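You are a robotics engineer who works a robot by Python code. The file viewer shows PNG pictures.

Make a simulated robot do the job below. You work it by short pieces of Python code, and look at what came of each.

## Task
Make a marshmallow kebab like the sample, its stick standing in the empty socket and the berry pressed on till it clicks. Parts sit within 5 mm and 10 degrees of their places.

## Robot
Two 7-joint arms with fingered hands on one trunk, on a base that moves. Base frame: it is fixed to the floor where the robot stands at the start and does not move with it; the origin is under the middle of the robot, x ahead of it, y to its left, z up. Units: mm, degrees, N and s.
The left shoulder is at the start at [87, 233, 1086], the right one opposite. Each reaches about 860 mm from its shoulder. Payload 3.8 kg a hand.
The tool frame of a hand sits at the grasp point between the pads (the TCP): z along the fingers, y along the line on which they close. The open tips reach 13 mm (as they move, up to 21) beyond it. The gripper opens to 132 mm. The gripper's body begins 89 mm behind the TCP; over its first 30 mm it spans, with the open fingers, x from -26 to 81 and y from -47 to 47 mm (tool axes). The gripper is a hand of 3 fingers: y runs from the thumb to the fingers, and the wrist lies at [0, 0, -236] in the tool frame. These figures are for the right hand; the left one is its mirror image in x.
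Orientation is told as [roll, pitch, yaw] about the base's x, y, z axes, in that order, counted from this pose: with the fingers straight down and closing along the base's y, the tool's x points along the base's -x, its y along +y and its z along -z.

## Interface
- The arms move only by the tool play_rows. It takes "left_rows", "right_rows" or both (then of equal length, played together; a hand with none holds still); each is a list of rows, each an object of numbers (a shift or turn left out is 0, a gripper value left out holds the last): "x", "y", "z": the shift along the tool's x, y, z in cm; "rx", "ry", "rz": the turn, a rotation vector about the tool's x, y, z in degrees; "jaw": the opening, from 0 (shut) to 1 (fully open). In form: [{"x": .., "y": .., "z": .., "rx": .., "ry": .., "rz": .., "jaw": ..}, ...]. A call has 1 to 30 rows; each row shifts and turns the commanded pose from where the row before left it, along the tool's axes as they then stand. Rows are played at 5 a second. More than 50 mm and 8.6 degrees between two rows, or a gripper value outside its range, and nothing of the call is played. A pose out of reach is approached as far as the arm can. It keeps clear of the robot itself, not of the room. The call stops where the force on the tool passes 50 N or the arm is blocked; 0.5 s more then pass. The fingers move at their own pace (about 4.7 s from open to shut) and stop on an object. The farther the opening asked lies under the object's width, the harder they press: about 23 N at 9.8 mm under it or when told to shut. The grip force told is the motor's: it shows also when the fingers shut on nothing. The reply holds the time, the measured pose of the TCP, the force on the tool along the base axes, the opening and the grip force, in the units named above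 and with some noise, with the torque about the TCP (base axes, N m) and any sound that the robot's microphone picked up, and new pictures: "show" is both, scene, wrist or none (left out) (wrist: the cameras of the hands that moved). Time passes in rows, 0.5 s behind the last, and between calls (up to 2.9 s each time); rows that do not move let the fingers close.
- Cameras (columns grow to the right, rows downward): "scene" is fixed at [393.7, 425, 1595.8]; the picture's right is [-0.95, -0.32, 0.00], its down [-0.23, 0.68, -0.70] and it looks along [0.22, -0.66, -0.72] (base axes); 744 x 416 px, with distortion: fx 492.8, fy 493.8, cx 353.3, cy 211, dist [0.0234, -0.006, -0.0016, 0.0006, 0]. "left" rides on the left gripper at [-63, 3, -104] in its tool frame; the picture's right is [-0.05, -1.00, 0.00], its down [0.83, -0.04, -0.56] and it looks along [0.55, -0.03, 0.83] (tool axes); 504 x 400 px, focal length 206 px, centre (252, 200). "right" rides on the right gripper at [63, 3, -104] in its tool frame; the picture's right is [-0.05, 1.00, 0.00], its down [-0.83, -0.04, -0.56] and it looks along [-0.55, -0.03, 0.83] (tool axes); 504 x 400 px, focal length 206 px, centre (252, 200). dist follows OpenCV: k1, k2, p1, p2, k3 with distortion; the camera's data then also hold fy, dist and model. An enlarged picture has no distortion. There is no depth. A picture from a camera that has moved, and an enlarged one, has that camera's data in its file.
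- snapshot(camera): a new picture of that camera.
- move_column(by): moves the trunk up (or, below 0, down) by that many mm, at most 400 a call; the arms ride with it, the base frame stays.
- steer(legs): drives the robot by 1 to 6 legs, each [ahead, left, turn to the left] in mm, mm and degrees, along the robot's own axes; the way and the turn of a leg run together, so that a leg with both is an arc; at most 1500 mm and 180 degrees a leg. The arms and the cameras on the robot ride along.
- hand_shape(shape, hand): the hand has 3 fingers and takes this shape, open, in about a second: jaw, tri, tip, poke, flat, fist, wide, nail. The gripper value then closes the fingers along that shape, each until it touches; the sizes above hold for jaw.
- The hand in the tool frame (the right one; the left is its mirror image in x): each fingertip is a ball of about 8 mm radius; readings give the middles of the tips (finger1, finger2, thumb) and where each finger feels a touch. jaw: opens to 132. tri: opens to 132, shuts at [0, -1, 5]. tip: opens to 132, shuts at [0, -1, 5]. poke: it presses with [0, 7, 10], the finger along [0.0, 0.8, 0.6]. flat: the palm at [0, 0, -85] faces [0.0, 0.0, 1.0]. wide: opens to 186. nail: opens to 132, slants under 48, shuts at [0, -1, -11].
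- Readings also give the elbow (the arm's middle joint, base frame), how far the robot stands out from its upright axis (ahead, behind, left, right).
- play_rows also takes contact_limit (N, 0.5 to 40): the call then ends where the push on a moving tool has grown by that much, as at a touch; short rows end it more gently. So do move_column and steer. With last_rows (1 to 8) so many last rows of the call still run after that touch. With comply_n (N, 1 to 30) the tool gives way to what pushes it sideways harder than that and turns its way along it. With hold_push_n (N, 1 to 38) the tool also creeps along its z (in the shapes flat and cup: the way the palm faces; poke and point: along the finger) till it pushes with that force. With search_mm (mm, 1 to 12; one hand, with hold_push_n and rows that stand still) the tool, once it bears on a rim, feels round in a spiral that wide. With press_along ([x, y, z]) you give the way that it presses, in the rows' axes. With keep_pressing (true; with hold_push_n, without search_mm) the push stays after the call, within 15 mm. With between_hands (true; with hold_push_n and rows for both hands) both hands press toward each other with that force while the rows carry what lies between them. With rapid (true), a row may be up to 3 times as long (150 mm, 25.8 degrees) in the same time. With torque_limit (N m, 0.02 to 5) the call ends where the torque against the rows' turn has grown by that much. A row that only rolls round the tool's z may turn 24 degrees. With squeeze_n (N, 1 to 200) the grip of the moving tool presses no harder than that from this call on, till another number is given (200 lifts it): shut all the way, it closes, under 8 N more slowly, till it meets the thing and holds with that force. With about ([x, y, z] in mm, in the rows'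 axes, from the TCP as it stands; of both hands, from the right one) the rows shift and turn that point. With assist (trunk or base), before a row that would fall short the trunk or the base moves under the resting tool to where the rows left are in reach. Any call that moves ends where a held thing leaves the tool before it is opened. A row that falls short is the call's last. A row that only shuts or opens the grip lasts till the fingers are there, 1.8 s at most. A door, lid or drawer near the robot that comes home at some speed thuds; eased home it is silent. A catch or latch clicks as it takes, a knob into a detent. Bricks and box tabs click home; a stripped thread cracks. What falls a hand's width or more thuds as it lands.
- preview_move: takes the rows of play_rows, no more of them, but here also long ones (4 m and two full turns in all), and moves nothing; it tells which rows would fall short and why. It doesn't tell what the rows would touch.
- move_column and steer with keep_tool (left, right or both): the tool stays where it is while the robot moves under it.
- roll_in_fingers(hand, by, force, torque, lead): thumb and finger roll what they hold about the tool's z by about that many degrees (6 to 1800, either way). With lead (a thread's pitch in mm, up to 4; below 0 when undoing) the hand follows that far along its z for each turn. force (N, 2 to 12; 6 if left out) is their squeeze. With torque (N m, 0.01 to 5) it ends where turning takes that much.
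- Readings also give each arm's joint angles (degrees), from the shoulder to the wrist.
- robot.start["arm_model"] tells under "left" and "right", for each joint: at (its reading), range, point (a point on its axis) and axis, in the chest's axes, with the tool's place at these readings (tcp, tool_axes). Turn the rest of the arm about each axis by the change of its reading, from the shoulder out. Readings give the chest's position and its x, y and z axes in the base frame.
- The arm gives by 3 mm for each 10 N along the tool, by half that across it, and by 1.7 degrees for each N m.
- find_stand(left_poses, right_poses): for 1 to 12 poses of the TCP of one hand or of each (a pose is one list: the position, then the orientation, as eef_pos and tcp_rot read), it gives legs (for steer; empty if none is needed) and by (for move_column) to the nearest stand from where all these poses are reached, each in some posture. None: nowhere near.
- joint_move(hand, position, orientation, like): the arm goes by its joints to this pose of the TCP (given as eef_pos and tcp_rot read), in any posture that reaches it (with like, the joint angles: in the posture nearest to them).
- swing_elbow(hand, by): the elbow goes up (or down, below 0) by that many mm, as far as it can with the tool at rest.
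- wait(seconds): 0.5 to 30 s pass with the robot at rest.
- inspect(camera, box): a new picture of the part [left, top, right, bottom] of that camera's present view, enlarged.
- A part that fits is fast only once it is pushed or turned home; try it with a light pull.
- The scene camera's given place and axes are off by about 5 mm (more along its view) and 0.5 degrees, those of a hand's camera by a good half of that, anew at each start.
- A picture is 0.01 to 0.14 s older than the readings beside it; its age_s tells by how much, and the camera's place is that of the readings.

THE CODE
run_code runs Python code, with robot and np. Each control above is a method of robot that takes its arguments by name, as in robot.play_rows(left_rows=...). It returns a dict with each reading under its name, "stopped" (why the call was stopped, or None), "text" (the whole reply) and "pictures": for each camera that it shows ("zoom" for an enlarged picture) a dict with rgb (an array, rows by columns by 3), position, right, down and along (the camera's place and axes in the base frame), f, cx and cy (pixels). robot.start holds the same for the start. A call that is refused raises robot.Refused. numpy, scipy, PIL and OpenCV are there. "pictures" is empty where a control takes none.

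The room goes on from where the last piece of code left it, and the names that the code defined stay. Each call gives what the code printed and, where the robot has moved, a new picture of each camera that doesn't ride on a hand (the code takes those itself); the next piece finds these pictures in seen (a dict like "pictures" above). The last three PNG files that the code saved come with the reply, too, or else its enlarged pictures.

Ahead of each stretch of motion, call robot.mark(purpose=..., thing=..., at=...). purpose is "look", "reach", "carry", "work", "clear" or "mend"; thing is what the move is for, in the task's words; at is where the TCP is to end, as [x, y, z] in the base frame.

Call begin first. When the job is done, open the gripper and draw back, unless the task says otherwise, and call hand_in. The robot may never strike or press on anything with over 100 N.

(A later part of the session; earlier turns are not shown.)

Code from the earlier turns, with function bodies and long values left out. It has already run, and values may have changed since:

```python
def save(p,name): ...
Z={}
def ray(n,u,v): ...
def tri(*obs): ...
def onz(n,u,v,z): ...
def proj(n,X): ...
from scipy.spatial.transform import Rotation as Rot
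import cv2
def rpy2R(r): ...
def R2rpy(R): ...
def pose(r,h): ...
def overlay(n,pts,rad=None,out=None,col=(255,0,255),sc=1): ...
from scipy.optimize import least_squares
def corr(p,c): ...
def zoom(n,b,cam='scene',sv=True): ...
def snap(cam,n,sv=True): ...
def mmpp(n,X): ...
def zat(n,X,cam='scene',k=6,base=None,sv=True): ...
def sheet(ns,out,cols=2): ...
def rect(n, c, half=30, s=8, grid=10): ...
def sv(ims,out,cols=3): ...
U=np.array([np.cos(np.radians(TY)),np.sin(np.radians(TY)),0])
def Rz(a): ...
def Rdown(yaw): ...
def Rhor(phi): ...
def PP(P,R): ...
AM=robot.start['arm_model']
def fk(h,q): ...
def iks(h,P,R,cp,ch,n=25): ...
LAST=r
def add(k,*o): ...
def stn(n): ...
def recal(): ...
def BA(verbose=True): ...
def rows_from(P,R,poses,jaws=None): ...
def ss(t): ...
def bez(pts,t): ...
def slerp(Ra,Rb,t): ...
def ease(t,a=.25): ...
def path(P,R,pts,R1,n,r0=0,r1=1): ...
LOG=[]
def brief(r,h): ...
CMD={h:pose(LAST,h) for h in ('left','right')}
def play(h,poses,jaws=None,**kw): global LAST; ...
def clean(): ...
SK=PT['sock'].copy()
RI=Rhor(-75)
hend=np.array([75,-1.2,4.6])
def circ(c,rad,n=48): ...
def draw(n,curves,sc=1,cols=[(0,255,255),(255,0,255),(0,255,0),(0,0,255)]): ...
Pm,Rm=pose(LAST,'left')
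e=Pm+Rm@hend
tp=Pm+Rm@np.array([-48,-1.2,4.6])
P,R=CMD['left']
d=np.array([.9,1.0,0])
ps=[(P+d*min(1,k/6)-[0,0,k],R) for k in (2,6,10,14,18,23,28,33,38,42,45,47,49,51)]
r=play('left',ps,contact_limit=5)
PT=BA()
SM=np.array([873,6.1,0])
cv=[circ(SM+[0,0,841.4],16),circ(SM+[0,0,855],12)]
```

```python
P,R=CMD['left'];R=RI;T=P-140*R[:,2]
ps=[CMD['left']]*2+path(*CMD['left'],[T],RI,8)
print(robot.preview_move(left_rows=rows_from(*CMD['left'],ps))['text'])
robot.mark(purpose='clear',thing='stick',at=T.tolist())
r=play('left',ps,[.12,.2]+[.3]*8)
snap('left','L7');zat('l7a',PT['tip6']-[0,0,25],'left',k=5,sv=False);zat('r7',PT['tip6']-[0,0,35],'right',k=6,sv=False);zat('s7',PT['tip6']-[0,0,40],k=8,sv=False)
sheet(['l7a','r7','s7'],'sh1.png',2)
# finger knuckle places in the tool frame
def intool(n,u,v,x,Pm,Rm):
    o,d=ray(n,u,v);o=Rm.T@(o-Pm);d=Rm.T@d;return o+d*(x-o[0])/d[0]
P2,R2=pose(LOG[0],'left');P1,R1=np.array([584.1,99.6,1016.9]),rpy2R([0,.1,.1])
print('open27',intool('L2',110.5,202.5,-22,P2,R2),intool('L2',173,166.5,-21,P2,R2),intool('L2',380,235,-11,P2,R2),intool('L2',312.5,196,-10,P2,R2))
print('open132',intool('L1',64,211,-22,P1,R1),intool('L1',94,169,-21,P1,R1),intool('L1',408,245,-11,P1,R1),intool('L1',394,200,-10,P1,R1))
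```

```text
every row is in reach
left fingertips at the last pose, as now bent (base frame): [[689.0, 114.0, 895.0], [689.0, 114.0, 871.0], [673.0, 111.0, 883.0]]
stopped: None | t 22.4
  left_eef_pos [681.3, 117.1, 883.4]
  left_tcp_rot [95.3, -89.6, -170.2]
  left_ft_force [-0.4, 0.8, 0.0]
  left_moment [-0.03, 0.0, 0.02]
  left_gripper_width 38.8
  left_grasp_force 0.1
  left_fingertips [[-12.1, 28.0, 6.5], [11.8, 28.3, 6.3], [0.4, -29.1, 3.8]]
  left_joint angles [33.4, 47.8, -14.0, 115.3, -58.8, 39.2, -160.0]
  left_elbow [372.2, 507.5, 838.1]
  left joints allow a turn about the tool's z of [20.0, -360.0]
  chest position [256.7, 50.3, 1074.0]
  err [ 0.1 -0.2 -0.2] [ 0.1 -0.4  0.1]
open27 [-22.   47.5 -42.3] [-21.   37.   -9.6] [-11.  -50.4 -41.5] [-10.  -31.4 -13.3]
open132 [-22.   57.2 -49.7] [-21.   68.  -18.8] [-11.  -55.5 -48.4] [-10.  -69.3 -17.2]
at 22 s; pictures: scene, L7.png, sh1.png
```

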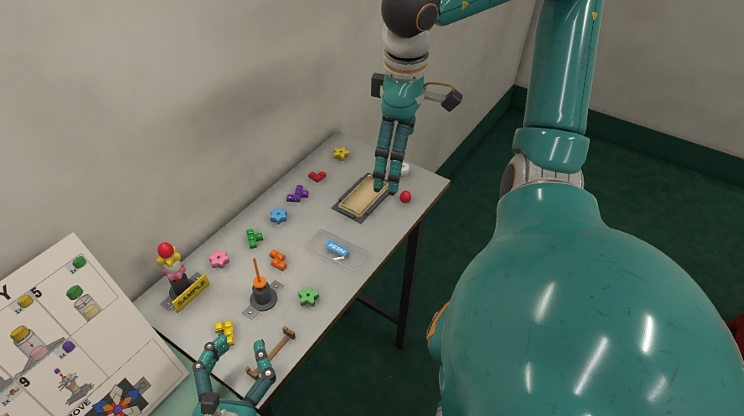

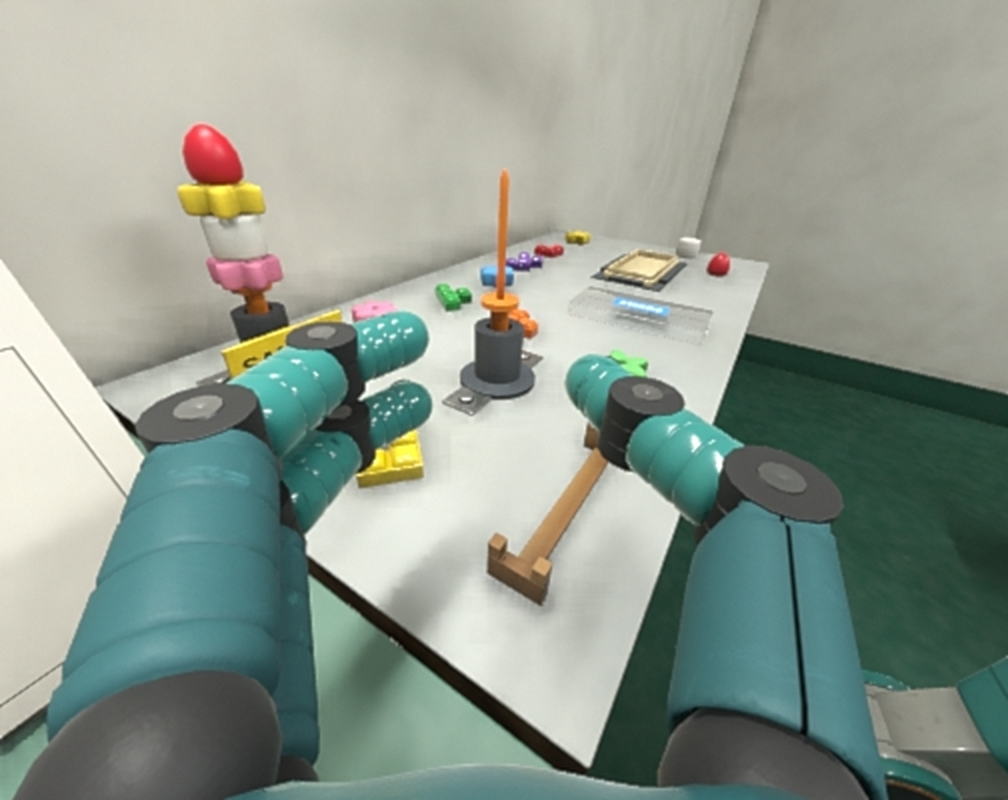

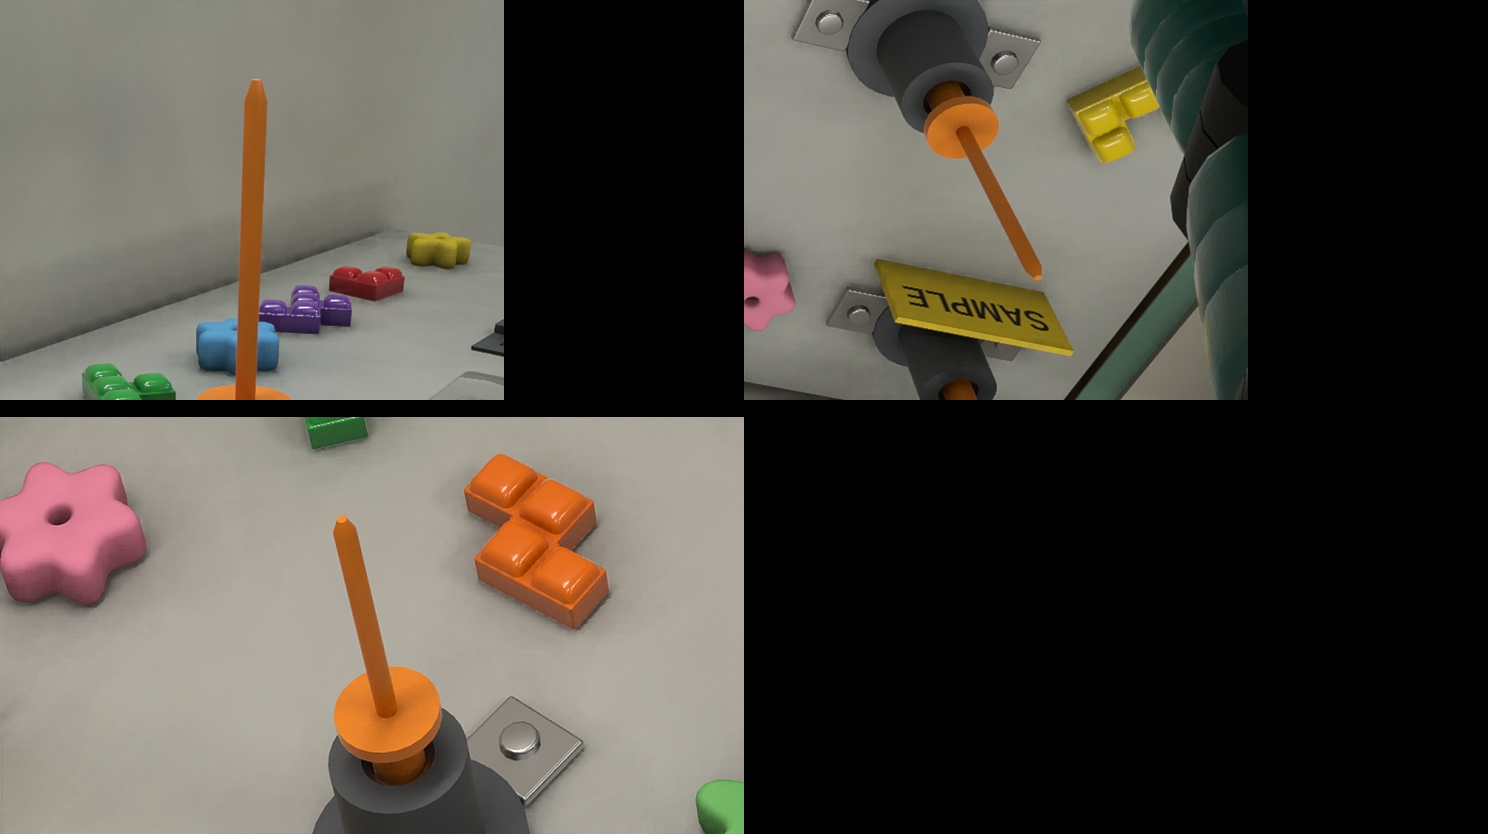

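```python
add('tip7',('l7a',257,80),('r7',294,277),('s7',342,103));add('col7',('r7',219,130),('s7',387,294))
add('bolt2',('L7',233.5,199.5));add('sign',('L7',168.5,156));add('sberry',('L7',106.5,78))
PT=BA(['tip7','col7','sock','pink','sberry','sign'])
SM=np.array([873.3,6.2,0])
zat('l7s',SM+[0,0,897],'left',k=4,sv=False)
def flower(c,yaw,n,ro,ri):
    a=np.linspace(0,2*np.pi,241);w=(1+np.cos(n*(a-np.radians(yaw))))/2;rr=ri+(ro-ri)*w
    return np.array(c)+np.stack([rr*np.cos(a),rr*np.sin(a),0*a],1)
def lobes(c,yaw,n,ro,z0,z1):
    return [np.array([[c[0]+ro*np.cos(a),c[1]+ro*np.sin(a),z] for z in (z0,z1)]) for a in np.radians(yaw+360/n*np.arange(n))]
cv=lobes(SM,28,6,19,860,870)+lobes(SM,57,5,20,898,908)
cl=[(0,255,255)]*6+[(0,0,255)]*5
sv([draw('l7s',cv,1.8,cl),draw('r6s',cv,1.8,cl),draw('s6s',cv,1.2,cl),draw('l5s',cv,1.8,cl)],'t1.png',2)
```

```text
scene [2.33, 0.39, -7.74, -0.44, 0.55, 0.66]
left [1.99, -2.24, 2.83, 0.14, 0.07, 0.26]
right [-1.31, -0.09, 0.14, -0.27, -0.08, -0.24]
sock [717.  -22.8 839.6] [0.6 0.1 0.4 0.1 0.1 0.3]
pink [841.1 -78.7 815.2] [0.2 0.  0.3 0.1 0.1]
sberry [873.5   6.4 925.4] [0.6 0.5 0.5 1.5]
sign [834.9 -23.2 833.8] [0.2 0.8 0.7 1.4]
tip7 [717.3 -23.2 927.6] [0.  0.1 0.1]
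col7 [717.3 -23.2 857.2] [0.1 0.1]
at 22 s; pictures: t1.png
```

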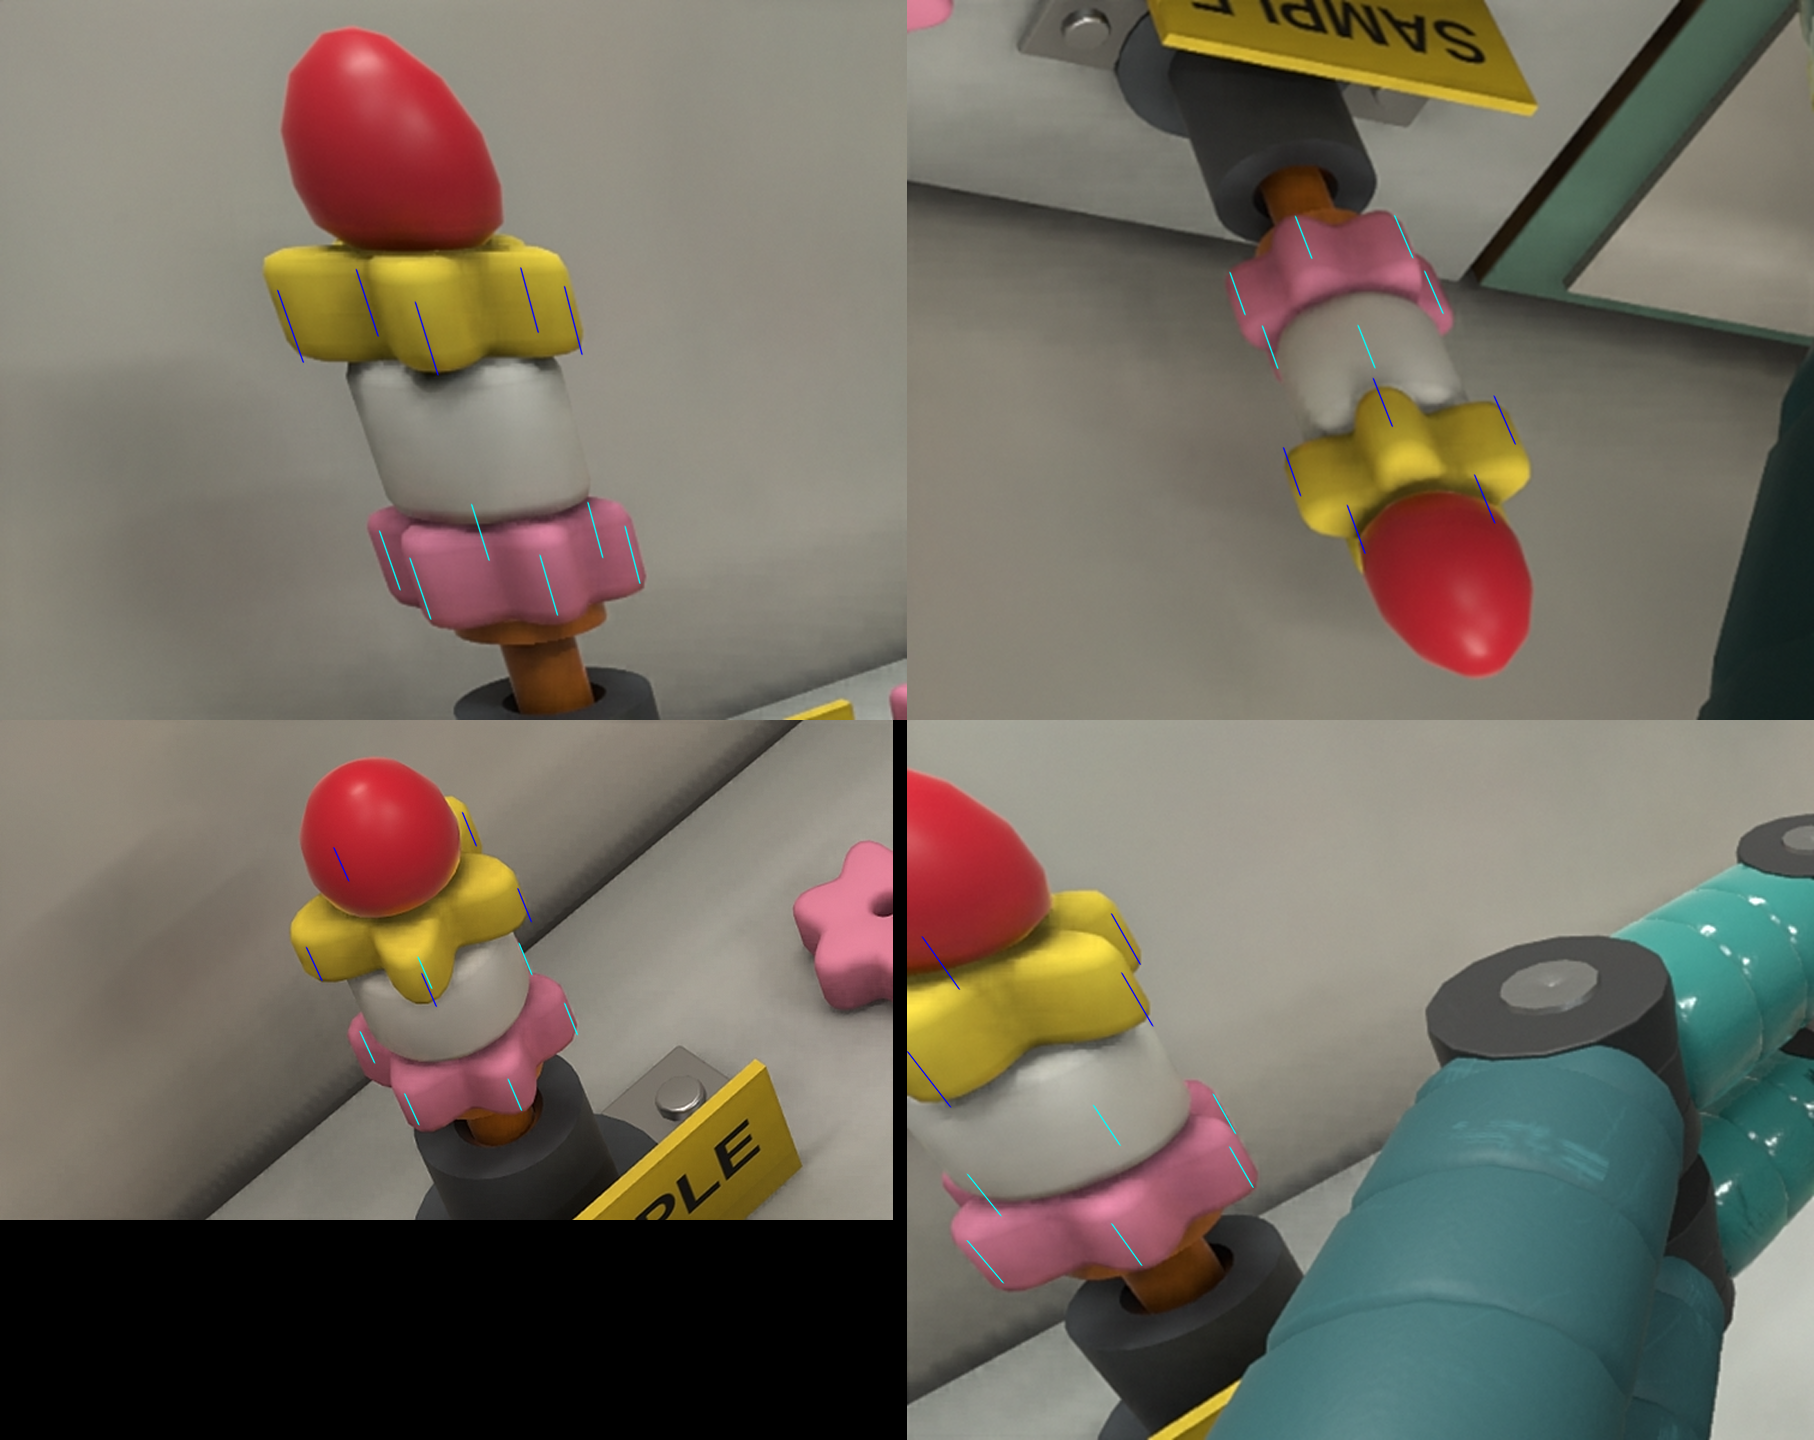

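```python
TIP=PT['tip7'].copy()
RP=Rdown(-15);GP=np.r_[PT['pink'][:2],815.7]-3.5*RP[:,1]
CMD['right']=pose(LAST,'right');P,R=CMD['right'];n=17
ps=path(P,R,[np.array([800,-125,1060]),GP+[0,0,170],GP+[0,0,40]],RP,n)
for Q,S in ps[6:]: print(Q,np.linalg.norm((Q+S@[70,3,-104]-TIP)[:2]).round(),np.linalg.norm((Q+S@[0,55,-40]-SM)[:2]).round())
t=robot.preview_move(right_rows=rows_from(P,R,ps+[(GP,RP),(GP+[0,0,130],RP),(TIP+[0,0,25],Rdown(-1)),(TIP-[0,0,55],Rdown(-1))]))['text'];print(t)
if t.startswith('every'):
    robot.mark(purpose='reach',thing='pink marshmallow',at=GP.tolist())
    r=play('right',ps,[max(.33,1-.67*(i+1)/14) for i in range(n)])
    snap('right','R8');zat('r8',PT['pink'],'right',k=4,sv=False);zat('l8',GP+[0,0,25],'left',k=4,sv=False);zat('s8',GP+[0,0,20],k=6,sv=False)
    sheet(['r8','l8','s8'],'sh1.png')
```

```text
[ 745.5 -122.4 1035.4] 98.0 143.0
[ 772.7 -113.7 1019.1] 80.0 114.0
[ 794.4 -105.8 1001. ] 70.0 91.0
[811.  -98.8 981. ] 66.0 74.0
[823.3 -92.9 959.1] 66.0 60.0
[831.7 -88.2 935.3] 67.0 51.0
[836.9 -84.7 909.7] 68.0 44.0
[839.3 -82.9 886.9] 68.0 41.0
[840.1 -82.2 869.9] 68.0 40.0
[840.2 -82.1 859.3] 68.0 40.0
[840.2 -82.1 855.7] 68.0 40.0
right hand would fall short: row 6, 7, 8, 9, 10, 11, 12, 13, 14, 15, 16, 17, 18, 19, 20, 21 (row 6: joint 2 at its end (1 is at the shoulder); short by 21.0 mm and 0.0 degrees; another posture of the arm reaches the last pose; with assist the robot looks for a place from which the rows are in reach)
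right fingertips at the last pose, as now bent (base frame): [[705.0, 51.0, 867.0], [729.0, 50.0, 867.0], [715.0, -98.0, 868.0]]
at 22 s; pictures: scene
```

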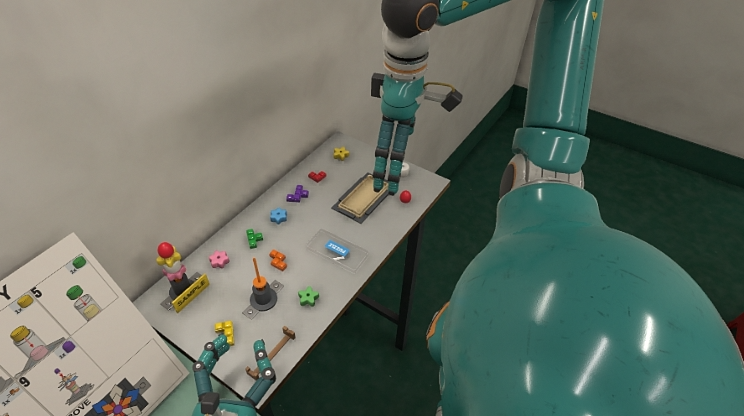

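```python
cp=np.array(LAST['chest position']);ch=np.array(LAST['chest axes']).T
for nm,P_,R_ in [('now',P,R),('pink',GP,RP),('pinkup',GP+[0,0,135],RP),('tip',TIP+[0,0,35],Rdown(0)),('yellow',PT['yellow'],Rdown(-37)),('berry',PT['berry'],Rdown(0))]:
    print(nm)
    for q,e in iks('right',np.array(P_),R_,cp,ch,24):
        if q[5]>0: print(q,e)
for nm,pts in dict(straight=[GP+[0,0,40]],low=[np.array([600,-200,960]),np.array([780,-130,900]),GP+[0,0,40]],low2=[np.array([560,-220,900]),np.array([780,-130,880]),GP+[0,0,40]]).items():
    ps=[(q,slerp(R,RP,(i+1)/len(pts))) for i,q in enumerate(pts)]
    print(nm,robot.preview_move(right_rows=rows_from(P,R,ps+[(GP,RP),(GP+[-40,0,120],RP),(TIP+[0,0,25],Rdown(-1)),(TIP-[0,0,55],Rdown(-1))]))['text'])
```

```text
now
[ 11.1 128.7  59.  122.1 -39.5  97.  154. ] [ 367.2 -428.1 1266.9]
[ 40.7 144.2  21.  123.6 -28.6  85.  136.6] [ 296.9 -380.5 1325.6]
pink
[ 94.9 -11.3  46.8  67.5 137.5 114.9  93. ] [563.1 -43.6 946.5]
[ 97.4 -13.7  53.2  68.2 131.6 112.4  90.1] [560.3 -30.8 955.8]
[141.3  -5.7 146.9  67.3  61.8  67.   85. ] [ 568.6  -10.9 1155.3]
pinkup
[ 106.9   39.2  -41.7   64.5 -107.9  114.5  148.1] [ 620.2 -250.2 1070.3]
[123.3 -13.   79.1  64.5 105.2 112.5  82.7] [ 572.4   -3.2 1080.2]
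[112.9  43.8 -56.5  64.3 -95.6 106.9 149.8] [ 616.8 -262.3 1103.3]
[133.6 -13.2  99.9  64.7  90.1 102.4  81.2] [ 561.9    8.1 1122.9]
[153.1  -0.4 147.   63.8  52.7  79.1  89.1] [ 549.5  -23.8 1225.9]
tip
[127.   53.9 -78.4  96.3 -73.3  92.4 160.8] [ 592.7 -294.3 1178. ]
[169.9 -23.  145.5  95.3  66.2  82.2  64.6] [ 438.    79.4 1227.3]
[170.  -22.9 145.6  95.3  66.1  82.2  64.6] [ 437.9   79.3 1227.6]
yellow
[ 90.1  18.1  76.7  84.2 122.5 114.4  56.6] [ 596.5 -216.7  943.3]
[ 91.2  17.9  78.   84.2 121.  113.3  55.8] [ 598.7 -213.8  947.8]
[  50.    80.9  -12.6   82.4 -100.3   97.6  135.6] [ 416.3 -485.5 1017.5]
[ 52.4  84.9 -19.8  82.6 -95.6  93.2 136.3] [ 414.9 -488.7 1037.8]
[ 55.5  87.8 -26.5  82.8 -92.   89.8 136.5] [ 414.6 -489.9 1053.9]
[-48.2 128.3  47.5  74.5 -59.1  64.1 127.7] [ 438.3 -448.  1167.7]
[134.7  32.2 134.8  83.1  63.   61.7  54.1] [ 609.8 -221.9 1181.5]
[-35.1 134.5  24.6  75.3 -45.4  57.5 121.9] [ 453.8 -425.8 1194. ]
[142.4  41.5 146.9  82.9  44.3  50.9  63.3] [ 586.3 -260.  1222.7]
[142.5  41.6 147.   82.9  44.1  50.8  63.4] [ 586.1 -260.3 1223. ]
berry
[ 95.3  -3.5  89.9 136.6 103.7 113.6 -18.2] [580.4 -95.4 936.2]
[ 99.2  -3.3  93.4 136.6 102.4 109.6 -19.2] [587.4 -89.7 955.4]
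[ -8.5  81.8  34.3 132.5 -94.6  93.1 125.5] [ 262.8 -514.6 1035.4]
[134.9   9.7 124.4 135.8  91.6  68.4 -24.1] [ 607.7 -101.6 1159.2]
[ 36.8 132.7 -41.5 135.  -74.1  43.1 119.6] [ 325.8 -444.8 1260.6]
[ 21.  141.9 -33.3 134.2 -63.3  31.6 112.1] [ 356.9 -404.4 1295.4]
[ 15.5 146.6 -31.7 133.9 -55.6  26.6 105.9] [ 372.8 -383.  1307.7]
straight right hand would fall short: row 1, 2, 3, 4, 5 (row 1: joint 2 at its end (1 is at the shoulder); short by 188.0 mm and 7.0 degrees; another posture of the arm reaches the last pose; with assist the robot looks for a place from which the rows are in reach)
right fingertips at the last pose, as now bent (base frame): [[705.0, 51.0, 867.0], [729.0, 50.0, 867.0], [715.0, -99.0, 868.0]]
low right hand would fall short: row 2, 3, 4, 5, 6, 7 (row 2: joint 2 at its end (1 is at the shoulder); short by 65.0 mm and 2.0 degrees; another posture of the arm reaches the last pose; with assist the robot looks for a place from which the rows are in reach)
right fingertips at the last pose, as now bent (base frame): [[705.0, 51.0, 867.0], [729.0, 50.0, 867.0], [715.0, -98.0, 868.0]]
low2 right hand would fall short: row 2, 3, 4, 5, 6, 7 (row 2: joint 2 at its end (1 is at the shoulder); short by 66.0 mm and 1.0 degrees; another posture of the arm reaches the last pose; with assist the robot looks for a place from which the rows are in reach)
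right fingertips at the last pose, as now bent (base frame): [[705.0, 51.0, 867.0], [729.0, 50.0, 867.0], [715.0, -98.0, 868.0]]
at 22 s; pictures: scene
```

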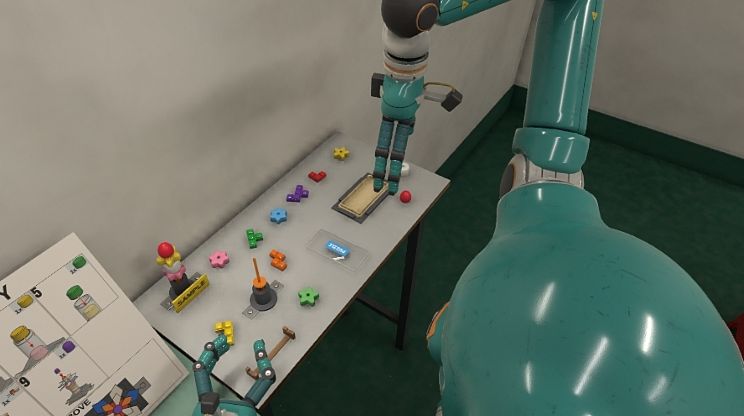

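```python
def ik_near(h,P,R,q0):
    rg=np.array(AM[h]['range'])
    def f(q):
        p,Rr,_=fk(h,q);return np.r_[cp+ch@p-P,200*Rot.from_matrix((ch@Rr).T@R).as_rotvec(),.01*(q-q0)]
    return least_squares(f,q0,bounds=(rg[:,0],rg[:,1])).x
q0=np.array(LAST['right_joint angles'])
for W in ([790,-125,950],[815,-105,930]):
    q1=ik_near('right',np.array(W),RP,np.array([112,55,-68,80,-85,95,155.]));print(q1)
    for t in np.linspace(0,1,11):
        p,Rr,pts=fk('right',q0+(q1-q0)*t);p=cp+ch@p;Rr=ch@Rr
        print(p,round(p@U),R2rpy(Rr),'elbow',cp+ch@pts[3],'finger-tip',np.linalg.norm(p+Rr@[0,75,5]-TIP).round(),'finger-sample',np.linalg.norm(p+Rr@[-12,75,5]-SM-[0,0,925]).round())
print(ik_near('right',GP,RP,q1),ik_near('right',TIP-[0,0,55],Rdown(-1),q1))
```

```text
[114.9  59.2 -67.2  83.8 -83.  100.1 156.6]
[ 511.7 -174.5 1088.9] 540 [ 0.1 -0.  -0. ] elbow [ 315.2 -399.6 1309.2] finger-tip 269.0 finger-sample 398.0
[ 544.  -207.3 1102.1] 581 [ 7.3 -3.5 -6.9] elbow [ 311.9 -434.7 1275.3] finger-tip 267.0 finger-sample 385.0
[ 574.3 -237.9 1103. ] 619 [ 14.   -4.3 -12.9] elbow [ 319.4 -462.3 1237.7] finger-tip 268.0 finger-sample 376.0
[ 604.7 -260.7 1092. ] 655 [ 19.3  -3.  -17.4] elbow [ 337.8 -480.9 1200. ] finger-tip 266.0 finger-sample 363.0
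[ 636.2 -271.4 1071.6] 688 [ 22.8  -0.4 -20.2] elbow [ 365.8 -489.6 1165.3] finger-tip 254.0 finger-sample 341.0
[ 668.2 -268.1 1045.7] 718 [ 24.1   2.6 -21.3] elbow [ 401.4 -487.6 1136.5] finger-tip 231.0 finger-sample 308.0
[ 698.9 -251.2 1018.1] 742 [ 23.2   5.1 -21.1] elbow [ 441.7 -475.1 1115.9] finger-tip 200.0 finger-sample 266.0
[ 726.8 -223.9  992.4] 760 [ 20.1   6.6 -20.1] elbow [ 483.6 -452.4 1104.9] finger-tip 163.0 finger-sample 217.0
[ 750.8 -190.5  971. ] 773 [ 15.    6.5 -18.7] elbow [ 523.5 -420.6 1104.2] finger-tip 128.0 finger-sample 168.0
[ 771.3 -156.2  956.1] 783 [  8.2   4.4 -17. ] elbow [ 558.3 -381.1 1113.3] finger-tip 104.0 finger-sample 122.0
[ 790. -125.  950.] 791 [ -0.   0. -15.] elbow [ 585.2 -335.7 1130.8] finger-tip 98.0 finger-sample 83.0
[114.7  53.4 -68.8  76.2 -85.3  98.3 154.1]
[ 511.7 -174.5 1088.9] 540 [ 0.1 -0.  -0. ] elbow [ 315.2 -399.6 1309.2] finger-tip 269.0 finger-sample 398.0
[ 548.3 -208.  1104.2] 585 [ 8.3 -3.8 -7.2] elbow [ 313.1 -436.7 1272.8] finger-tip 267.0 finger-sample 383.0
[ 582.8 -240.4 1105.5] 628 [ 15.8  -4.6 -13.5] elbow [ 322.5 -465.2 1232.6] finger-tip 270.0 finger-sample 373.0
[ 617.5 -264.5 1093. ] 668 [ 21.8  -2.9 -18.3] elbow [ 343.5 -483.5 1192.2] finger-tip 268.0 finger-sample 359.0
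[ 653.2 -275.1 1069.4] 706 [ 25.5   0.1 -21.1] elbow [ 374.5 -490.6 1155.2] finger-tip 255.0 finger-sample 335.0
[ 688.8 -269.5 1039.3] 738 [ 26.8   3.5 -22.2] elbow [ 413.2 -485.7 1124.8] finger-tip 231.0 finger-sample 298.0
[ 722.4 -248.6 1007.3] 764 [ 25.7   6.3 -21.9] elbow [ 456.2 -469.2 1103.4] finger-tip 197.0 finger-sample 250.0
[ 751.8 -216.   977.5] 782 [ 22.1   7.9 -20.7] elbow [ 500.  -441.6 1092.6] finger-tip 160.0 finger-sample 195.0
[ 776.1 -177.6  952.9] 794 [ 16.4   7.7 -19.1] elbow [ 540.8 -404.3 1092.5] finger-tip 128.0 finger-sample 140.0
[ 796.4 -139.1  936.1] 802 [  8.9   5.1 -17.3] elbow [ 575.1 -359.  1102.6] finger-tip 112.0 finger-sample 90.0
[ 815. -105.  930.] 809 [  0.  -0. -15.] elbow [ 600.  -307.8 1121.2] finger-tip 118.0 finger-sample 50.0
[106.9  45.  -72.9  68.  -91.5  87.7 151.3] [110.1  50.6 -69.8  99.8 -87.4  92.8 164.7]
at 22 s; pictures: none, as the robot has not moved
```

```python
robot.mark(purpose='reach',thing='pink marshmallow',at=GP.tolist())
W=np.array([790,-125,950.])
r=robot.joint_move(hand='right',position=W.tolist(),orientation=[0,0,-15],like=[114.9,59.2,-67.2,83.8,-83,100.1,156.6]);LAST=r;brief(r,'right')
CMD['right']=pose(r,'right');P,R=CMD['right'];n=16
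ps=path(P,R,[np.array([815,-115,935]),GP+[0,-6,90],GP+[0,0,40]],RP,n)
js=[max(.33,1-.67*(i+1)/14) for i in range(n)]
for (Q,S),j in zip(ps,js): print(Q,round(j,2),np.linalg.norm((Q+S@[-12,max(j*66+14,51),-10]-SM)[:2]).round())
t=robot.preview_move(right_rows=rows_from(P,R,ps+[(GP,RP),(GP+[-20,0,130],RP),(TIP+[0,0,25],Rdown(-1)),(TIP-[0,0,55],Rdown(-1))]))['text'];print(t)
snap('right','R8');
```

```text
stopped: None | t 25.8
  right_eef_pos [790.0, -124.3, 949.1]
  right_tcp_rot [0.2, 0.1, -15.3]
  right_ft_force [0.1, -0.2, 0.3]
  right_moment [-0.03, 0.0, 0.0]
  right_gripper_width 132.1
  right_grasp_force 0.0
  right_fingertips [[12.2, 74.7, 4.2], [-11.9, 74.2, 4.4], [0.3, -75.0, 3.5]]
  right_joint angles [115.7, 59.5, -68.3, 83.7, -82.2, 99.5, 156.6]
  right_elbow [584.8, -336.9, 1132.7]
  chest position [256.5, 50.0, 1073.4]
[ 790.8 -124.   948.7] 0.95 78.0
[ 793.1 -123.   947.3] 0.9 79.0
[ 797.  -121.3  944.7] 0.86 78.0
[ 802.4 -118.4  940.8] 0.81 75.0
[ 808.4 -114.6  935.6] 0.76 72.0
[ 814.1 -110.5  929.7] 0.71 69.0
[ 819.5 -106.3  923.2] 0.67 66.0
[ 824.5 -101.9  915.9] 0.62 63.0
[828.9 -97.7 907.8] 0.57 60.0
[832.8 -93.6 899. ] 0.52 56.0
[835.9 -89.9 889.4] 0.47 52.0
[838.2 -86.6 879. ] 0.43 48.0
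[839.6 -84.3 869.2] 0.38 45.0
[840.1 -82.9 861.8] 0.33 44.0
[840.2 -82.3 857.3] 0.33 43.0
[840.2 -82.1 855.7] 0.33 43.0
every row is in reach
right fingertips at the last pose, as now bent (base frame): [[706.0, 49.0, 868.0], [730.0, 49.0, 868.0], [716.0, -100.0, 869.0]]
at 26 s; pictures: scene, R8.png
```

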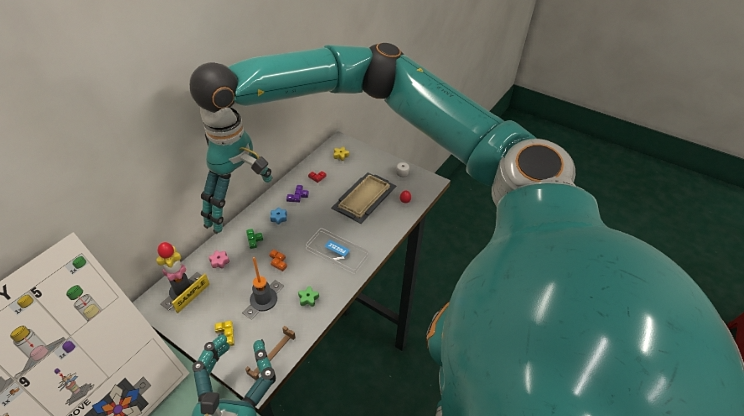

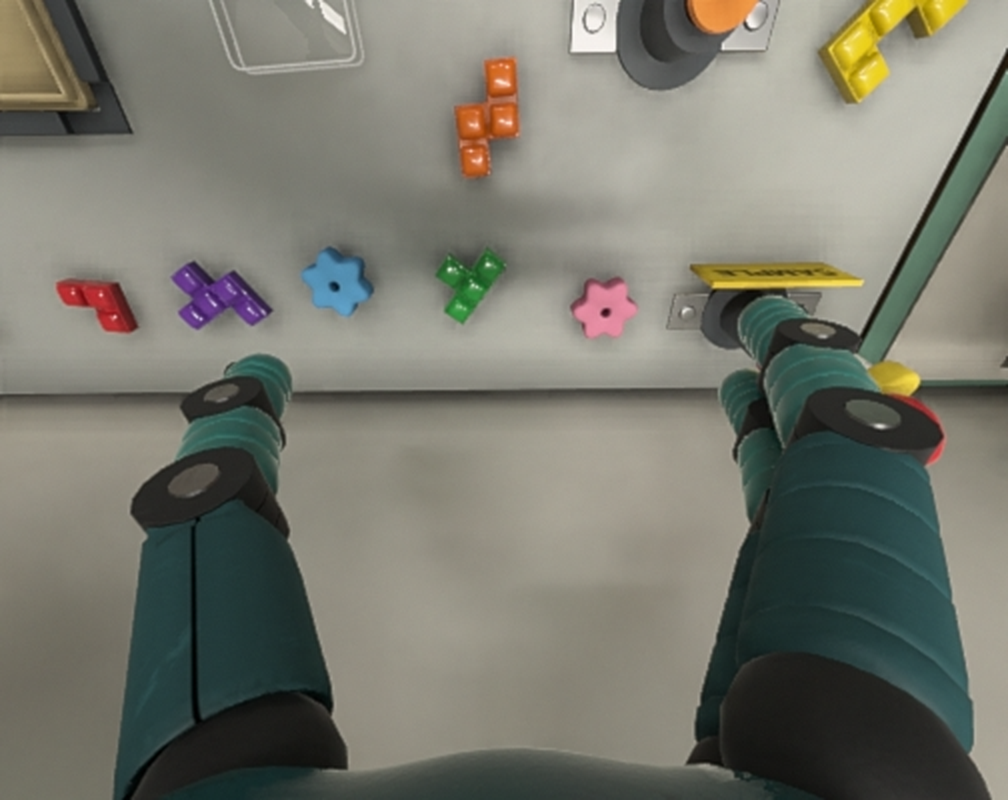

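```python
zat('r8a',PT['pink']+[5,20,0],'right',k=5,sv=False);zat('r8b',PT['bolt1'],'right',k=5,sv=False)
r=play('right',ps,js)
snap('right','R9');zat('r9',PT['pink'],'right',k=4,sv=False);zat('l9',GP+[0,0,55],'left',k=3,sv=False);zat('s9',GP+[0,0,20],k=6,sv=False)
sheet(['r8a','r8b','r9','l9','s9'],'sh1.png',2)
```

```text
stopped: None | t 30.1
  right_eef_pos [840.5, -82.5, 855.4]
  right_tcp_rot [-0.1, 0.2, -15.0]
  right_ft_force [0.5, -0.6, -0.2]
  right_moment [0.0, 0.0, 0.0]
  right_gripper_width 43.7
  right_grasp_force 0.2
  right_fingertips [[12.1, 30.7, 5.1], [-12.1, 30.1, 4.9], [-0.1, -30.4, 4.4]]
  right_joint angles [110.7, 46.4, -72.4, 68.3, -89.1, 91.2, 151.3]
  right_elbow [612.8, -275.5, 1088.0]
  right joints allow a turn about the tool's z of [20.0, -320.0]
  chest position [256.5, 50.2, 1073.4]
  err [ 0.3 -0.4 -0.3] [-0.   0.2  0. ]
at 30 s; pictures: scene, R9.png, sh1.png
```

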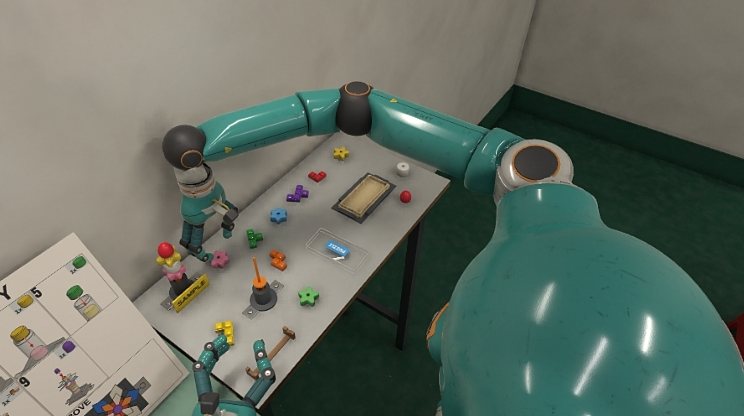

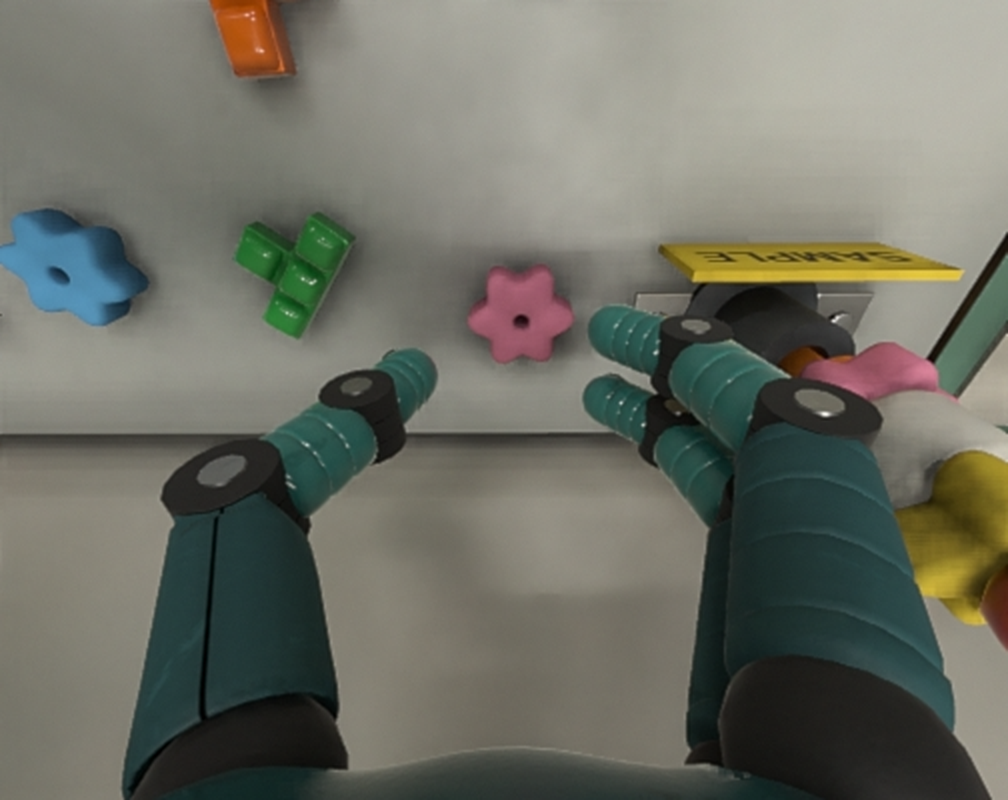

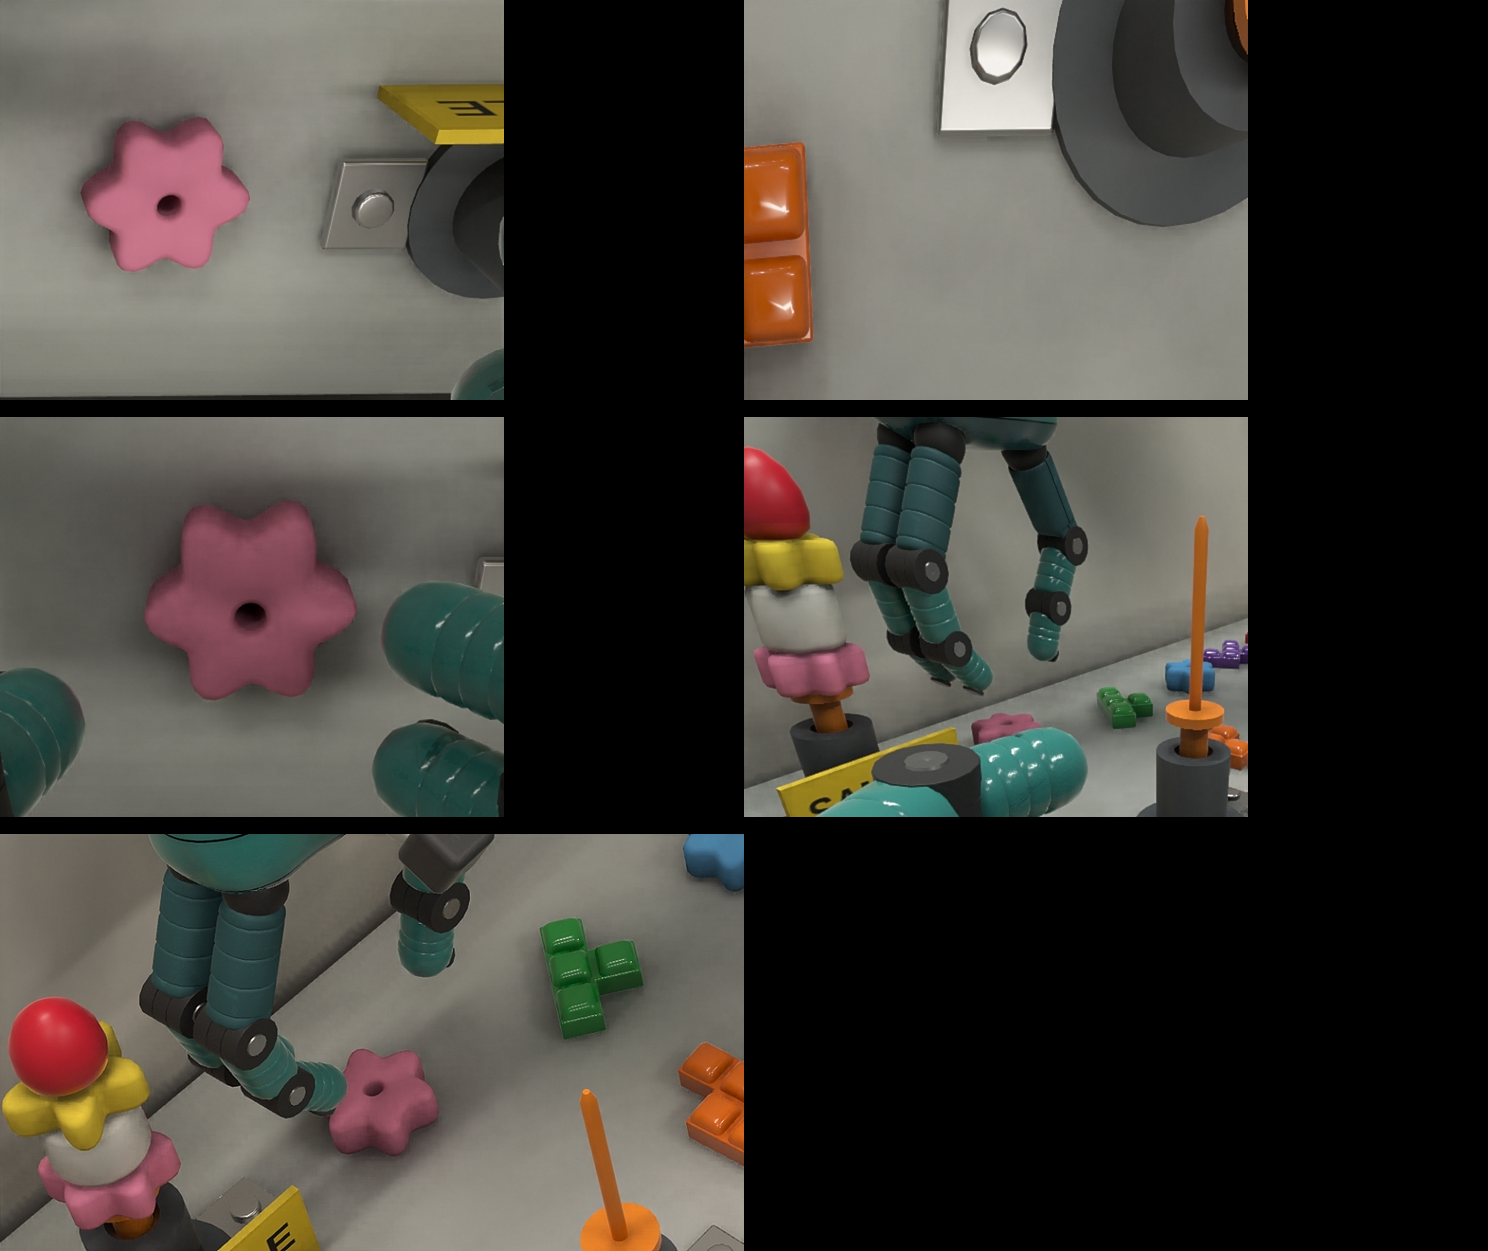

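```python
add('pink',('r8a',169,207),('r9',250,198),('l9',263,305));add('sign',('r8a',436,143),('R9',346,140.5));add('signb',('r8a',383,86),('R9',331,122));add('bolt1',('r8b',256,43));add('tabc',('r8b',198,129))
add('tip7',('l9',458,99.5));add('tray3',('R8',66,66.5))
PT=BA(['pink','sign','signb','tip7','tabc','sock','white','yellow','berry'])
Pm,Rm=pose(LAST,'right')
for k in ['pink','sign','signb','sberry']: print(k,Rm.T@(PT[k]-Pm))
print('DIP',intool('R9',348.5,163.5,21,Pm,Rm),intool('R9',366.5,164,21,Pm,Rm),'PIP',intool('R9',441,207,22,Pm,Rm))
print('tab',Rm.T@(onz('R9',318,147,802)-Pm),'bolt',Rm.T@(onz('r8a',375,211,804.5)-Pm))
sv([rect('r9',PT['pink'])],'t1.png')
```

```text
scene [3.12, 0.93, -6.48, -0.41, 0.5, 0.68]
left [2.25, -2.26, 2.82, 0.14, 0.01, 0.26]
right [-1.16, -0.53, 0.86, -0.35, -0.06, -0.27]
sock [716.8 -22.7 839.9] [0.7 0.1 0.4 0.1 0.1 0.3]
pink [840.6 -78.7 815.7] [0.5 0.2 0.5 0.1 0.3 0.2 0.1 0.2]
white [ 550.6 -452.1  825.5] [0.2 0.1 0.1]
yellow [ 713.  -469.2  815.6] [0. 0.]
berry [ 522.3 -365.5  812.8] [0.2 0.2 0.3 0.8 0.9]
tabc [714.2 -69.6 802.4] [0.3 0.3 0.2 0.1 0.1]
sign [835.6 -23.4 833.7] [0.8 0.9 0.9 1.3 0.1 0.5]
signb [832.7 -22.6 801.2] [0.2 0.8 0.6 0.1 0.6]
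tip7 [717.2 -23.3 927.5] [0. 0. 0. 0.]
pink [ 0.8  3.8 39.7]
sign [20.  55.8 21.6]
signb [22.8 55.9 54.2]
sberry [ -8.1  94.3 -70.6]
DIP [ 21.   43.5 -14.6] [ 21.   51.2 -15.9] PIP [ 22.   58.1 -51.2]
tab [ 4.3 49.3 53.3] bolt [-7.9 58.9 50.8]
at 30 s; pictures: t1.png
```

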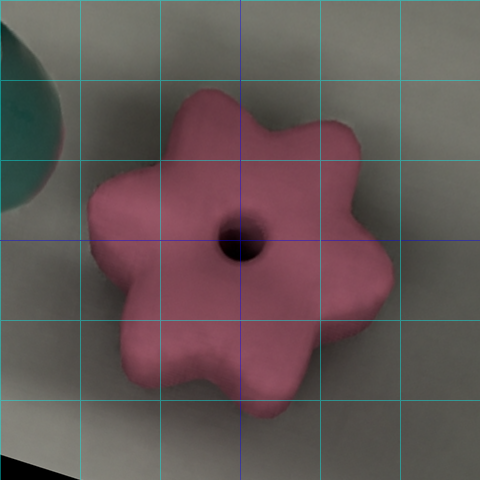

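```python
P,R=CMD['right'];T=P+R@np.array([.7,0,40.0])
r=play('right',path(P,R,[T],R,6),contact_limit=5)
if not r['stopped']:
    r=play('right',[CMD['right']]*3,[0]*3,squeeze_n=10)
snap('right','R10',False);zat('r10',PT['pink'],'right',k=4,sv=False);zat('s10',GP+[0,0,20],k=6,sv=False)
sheet(['r10','s10'],'sh1.png',2)
```

```text
stopped: None | t 32.2
  right_eef_pos [839.5, -83.1, 816.3]
  right_tcp_rot [-0.1, 0.2, -15.0]
  right_ft_force [-0.1, -0.7, -0.1]
  right_moment [0.01, 0.01, -0.01]
  right_gripper_width 43.8
  right_grasp_force 0.1
  right_fingertips [[12.1, 30.7, 5.1], [-12.1, 30.1, 4.9], [0.3, -30.8, 3.7]]
  right_joint angles [107.3, 45.3, -73.4, 68.1, -91.0, 87.6, 151.2]
  right_elbow [614.8, -276.4, 1067.2]
  right joints allow a turn about the tool's z of [20.0, -320.0]
  chest position [256.5, 50.1, 1073.4]
  err [-0.  -1.2  0.6] [-0.   0.2  0. ]
stopped: None | t 33.8
  right_eef_pos [839.6, -83.0, 816.7]
  right_tcp_rot [-0.1, 0.1, -15.0]
  right_ft_force [0.9, 0.0, -0.5]
  right_mean force [-0.05, 0.08, 0.17]
  right_moment [-0.02, -0.01, -0.01]
  right_gripper_width 27.7
  right_grasp_force 10.4
  right_fingertips [[12.3, 22.1, 5.4], [-11.3, 22.5, 5.0], [0.3, -21.7, 4.0]]
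  right_touch [[10.9, 16.9, 5.2], [-11.3, 17.3, 5.5], [-0.7, -16.0, 3.4]]
  right_joint angles [107.3, 45.3, -73.4, 68.1, -91.0, 87.6, 151.2]
  right_elbow [614.8, -276.4, 1067.2]
  right joints allow a turn about the tool's z of [20.0, -320.0]
  chest position [256.5, 50.1, 1073.4]
  err [ 0.1 -1.1  1. ] [-0.1  0.1  0. ]
at 34 s; pictures: scene, sh1.png
```

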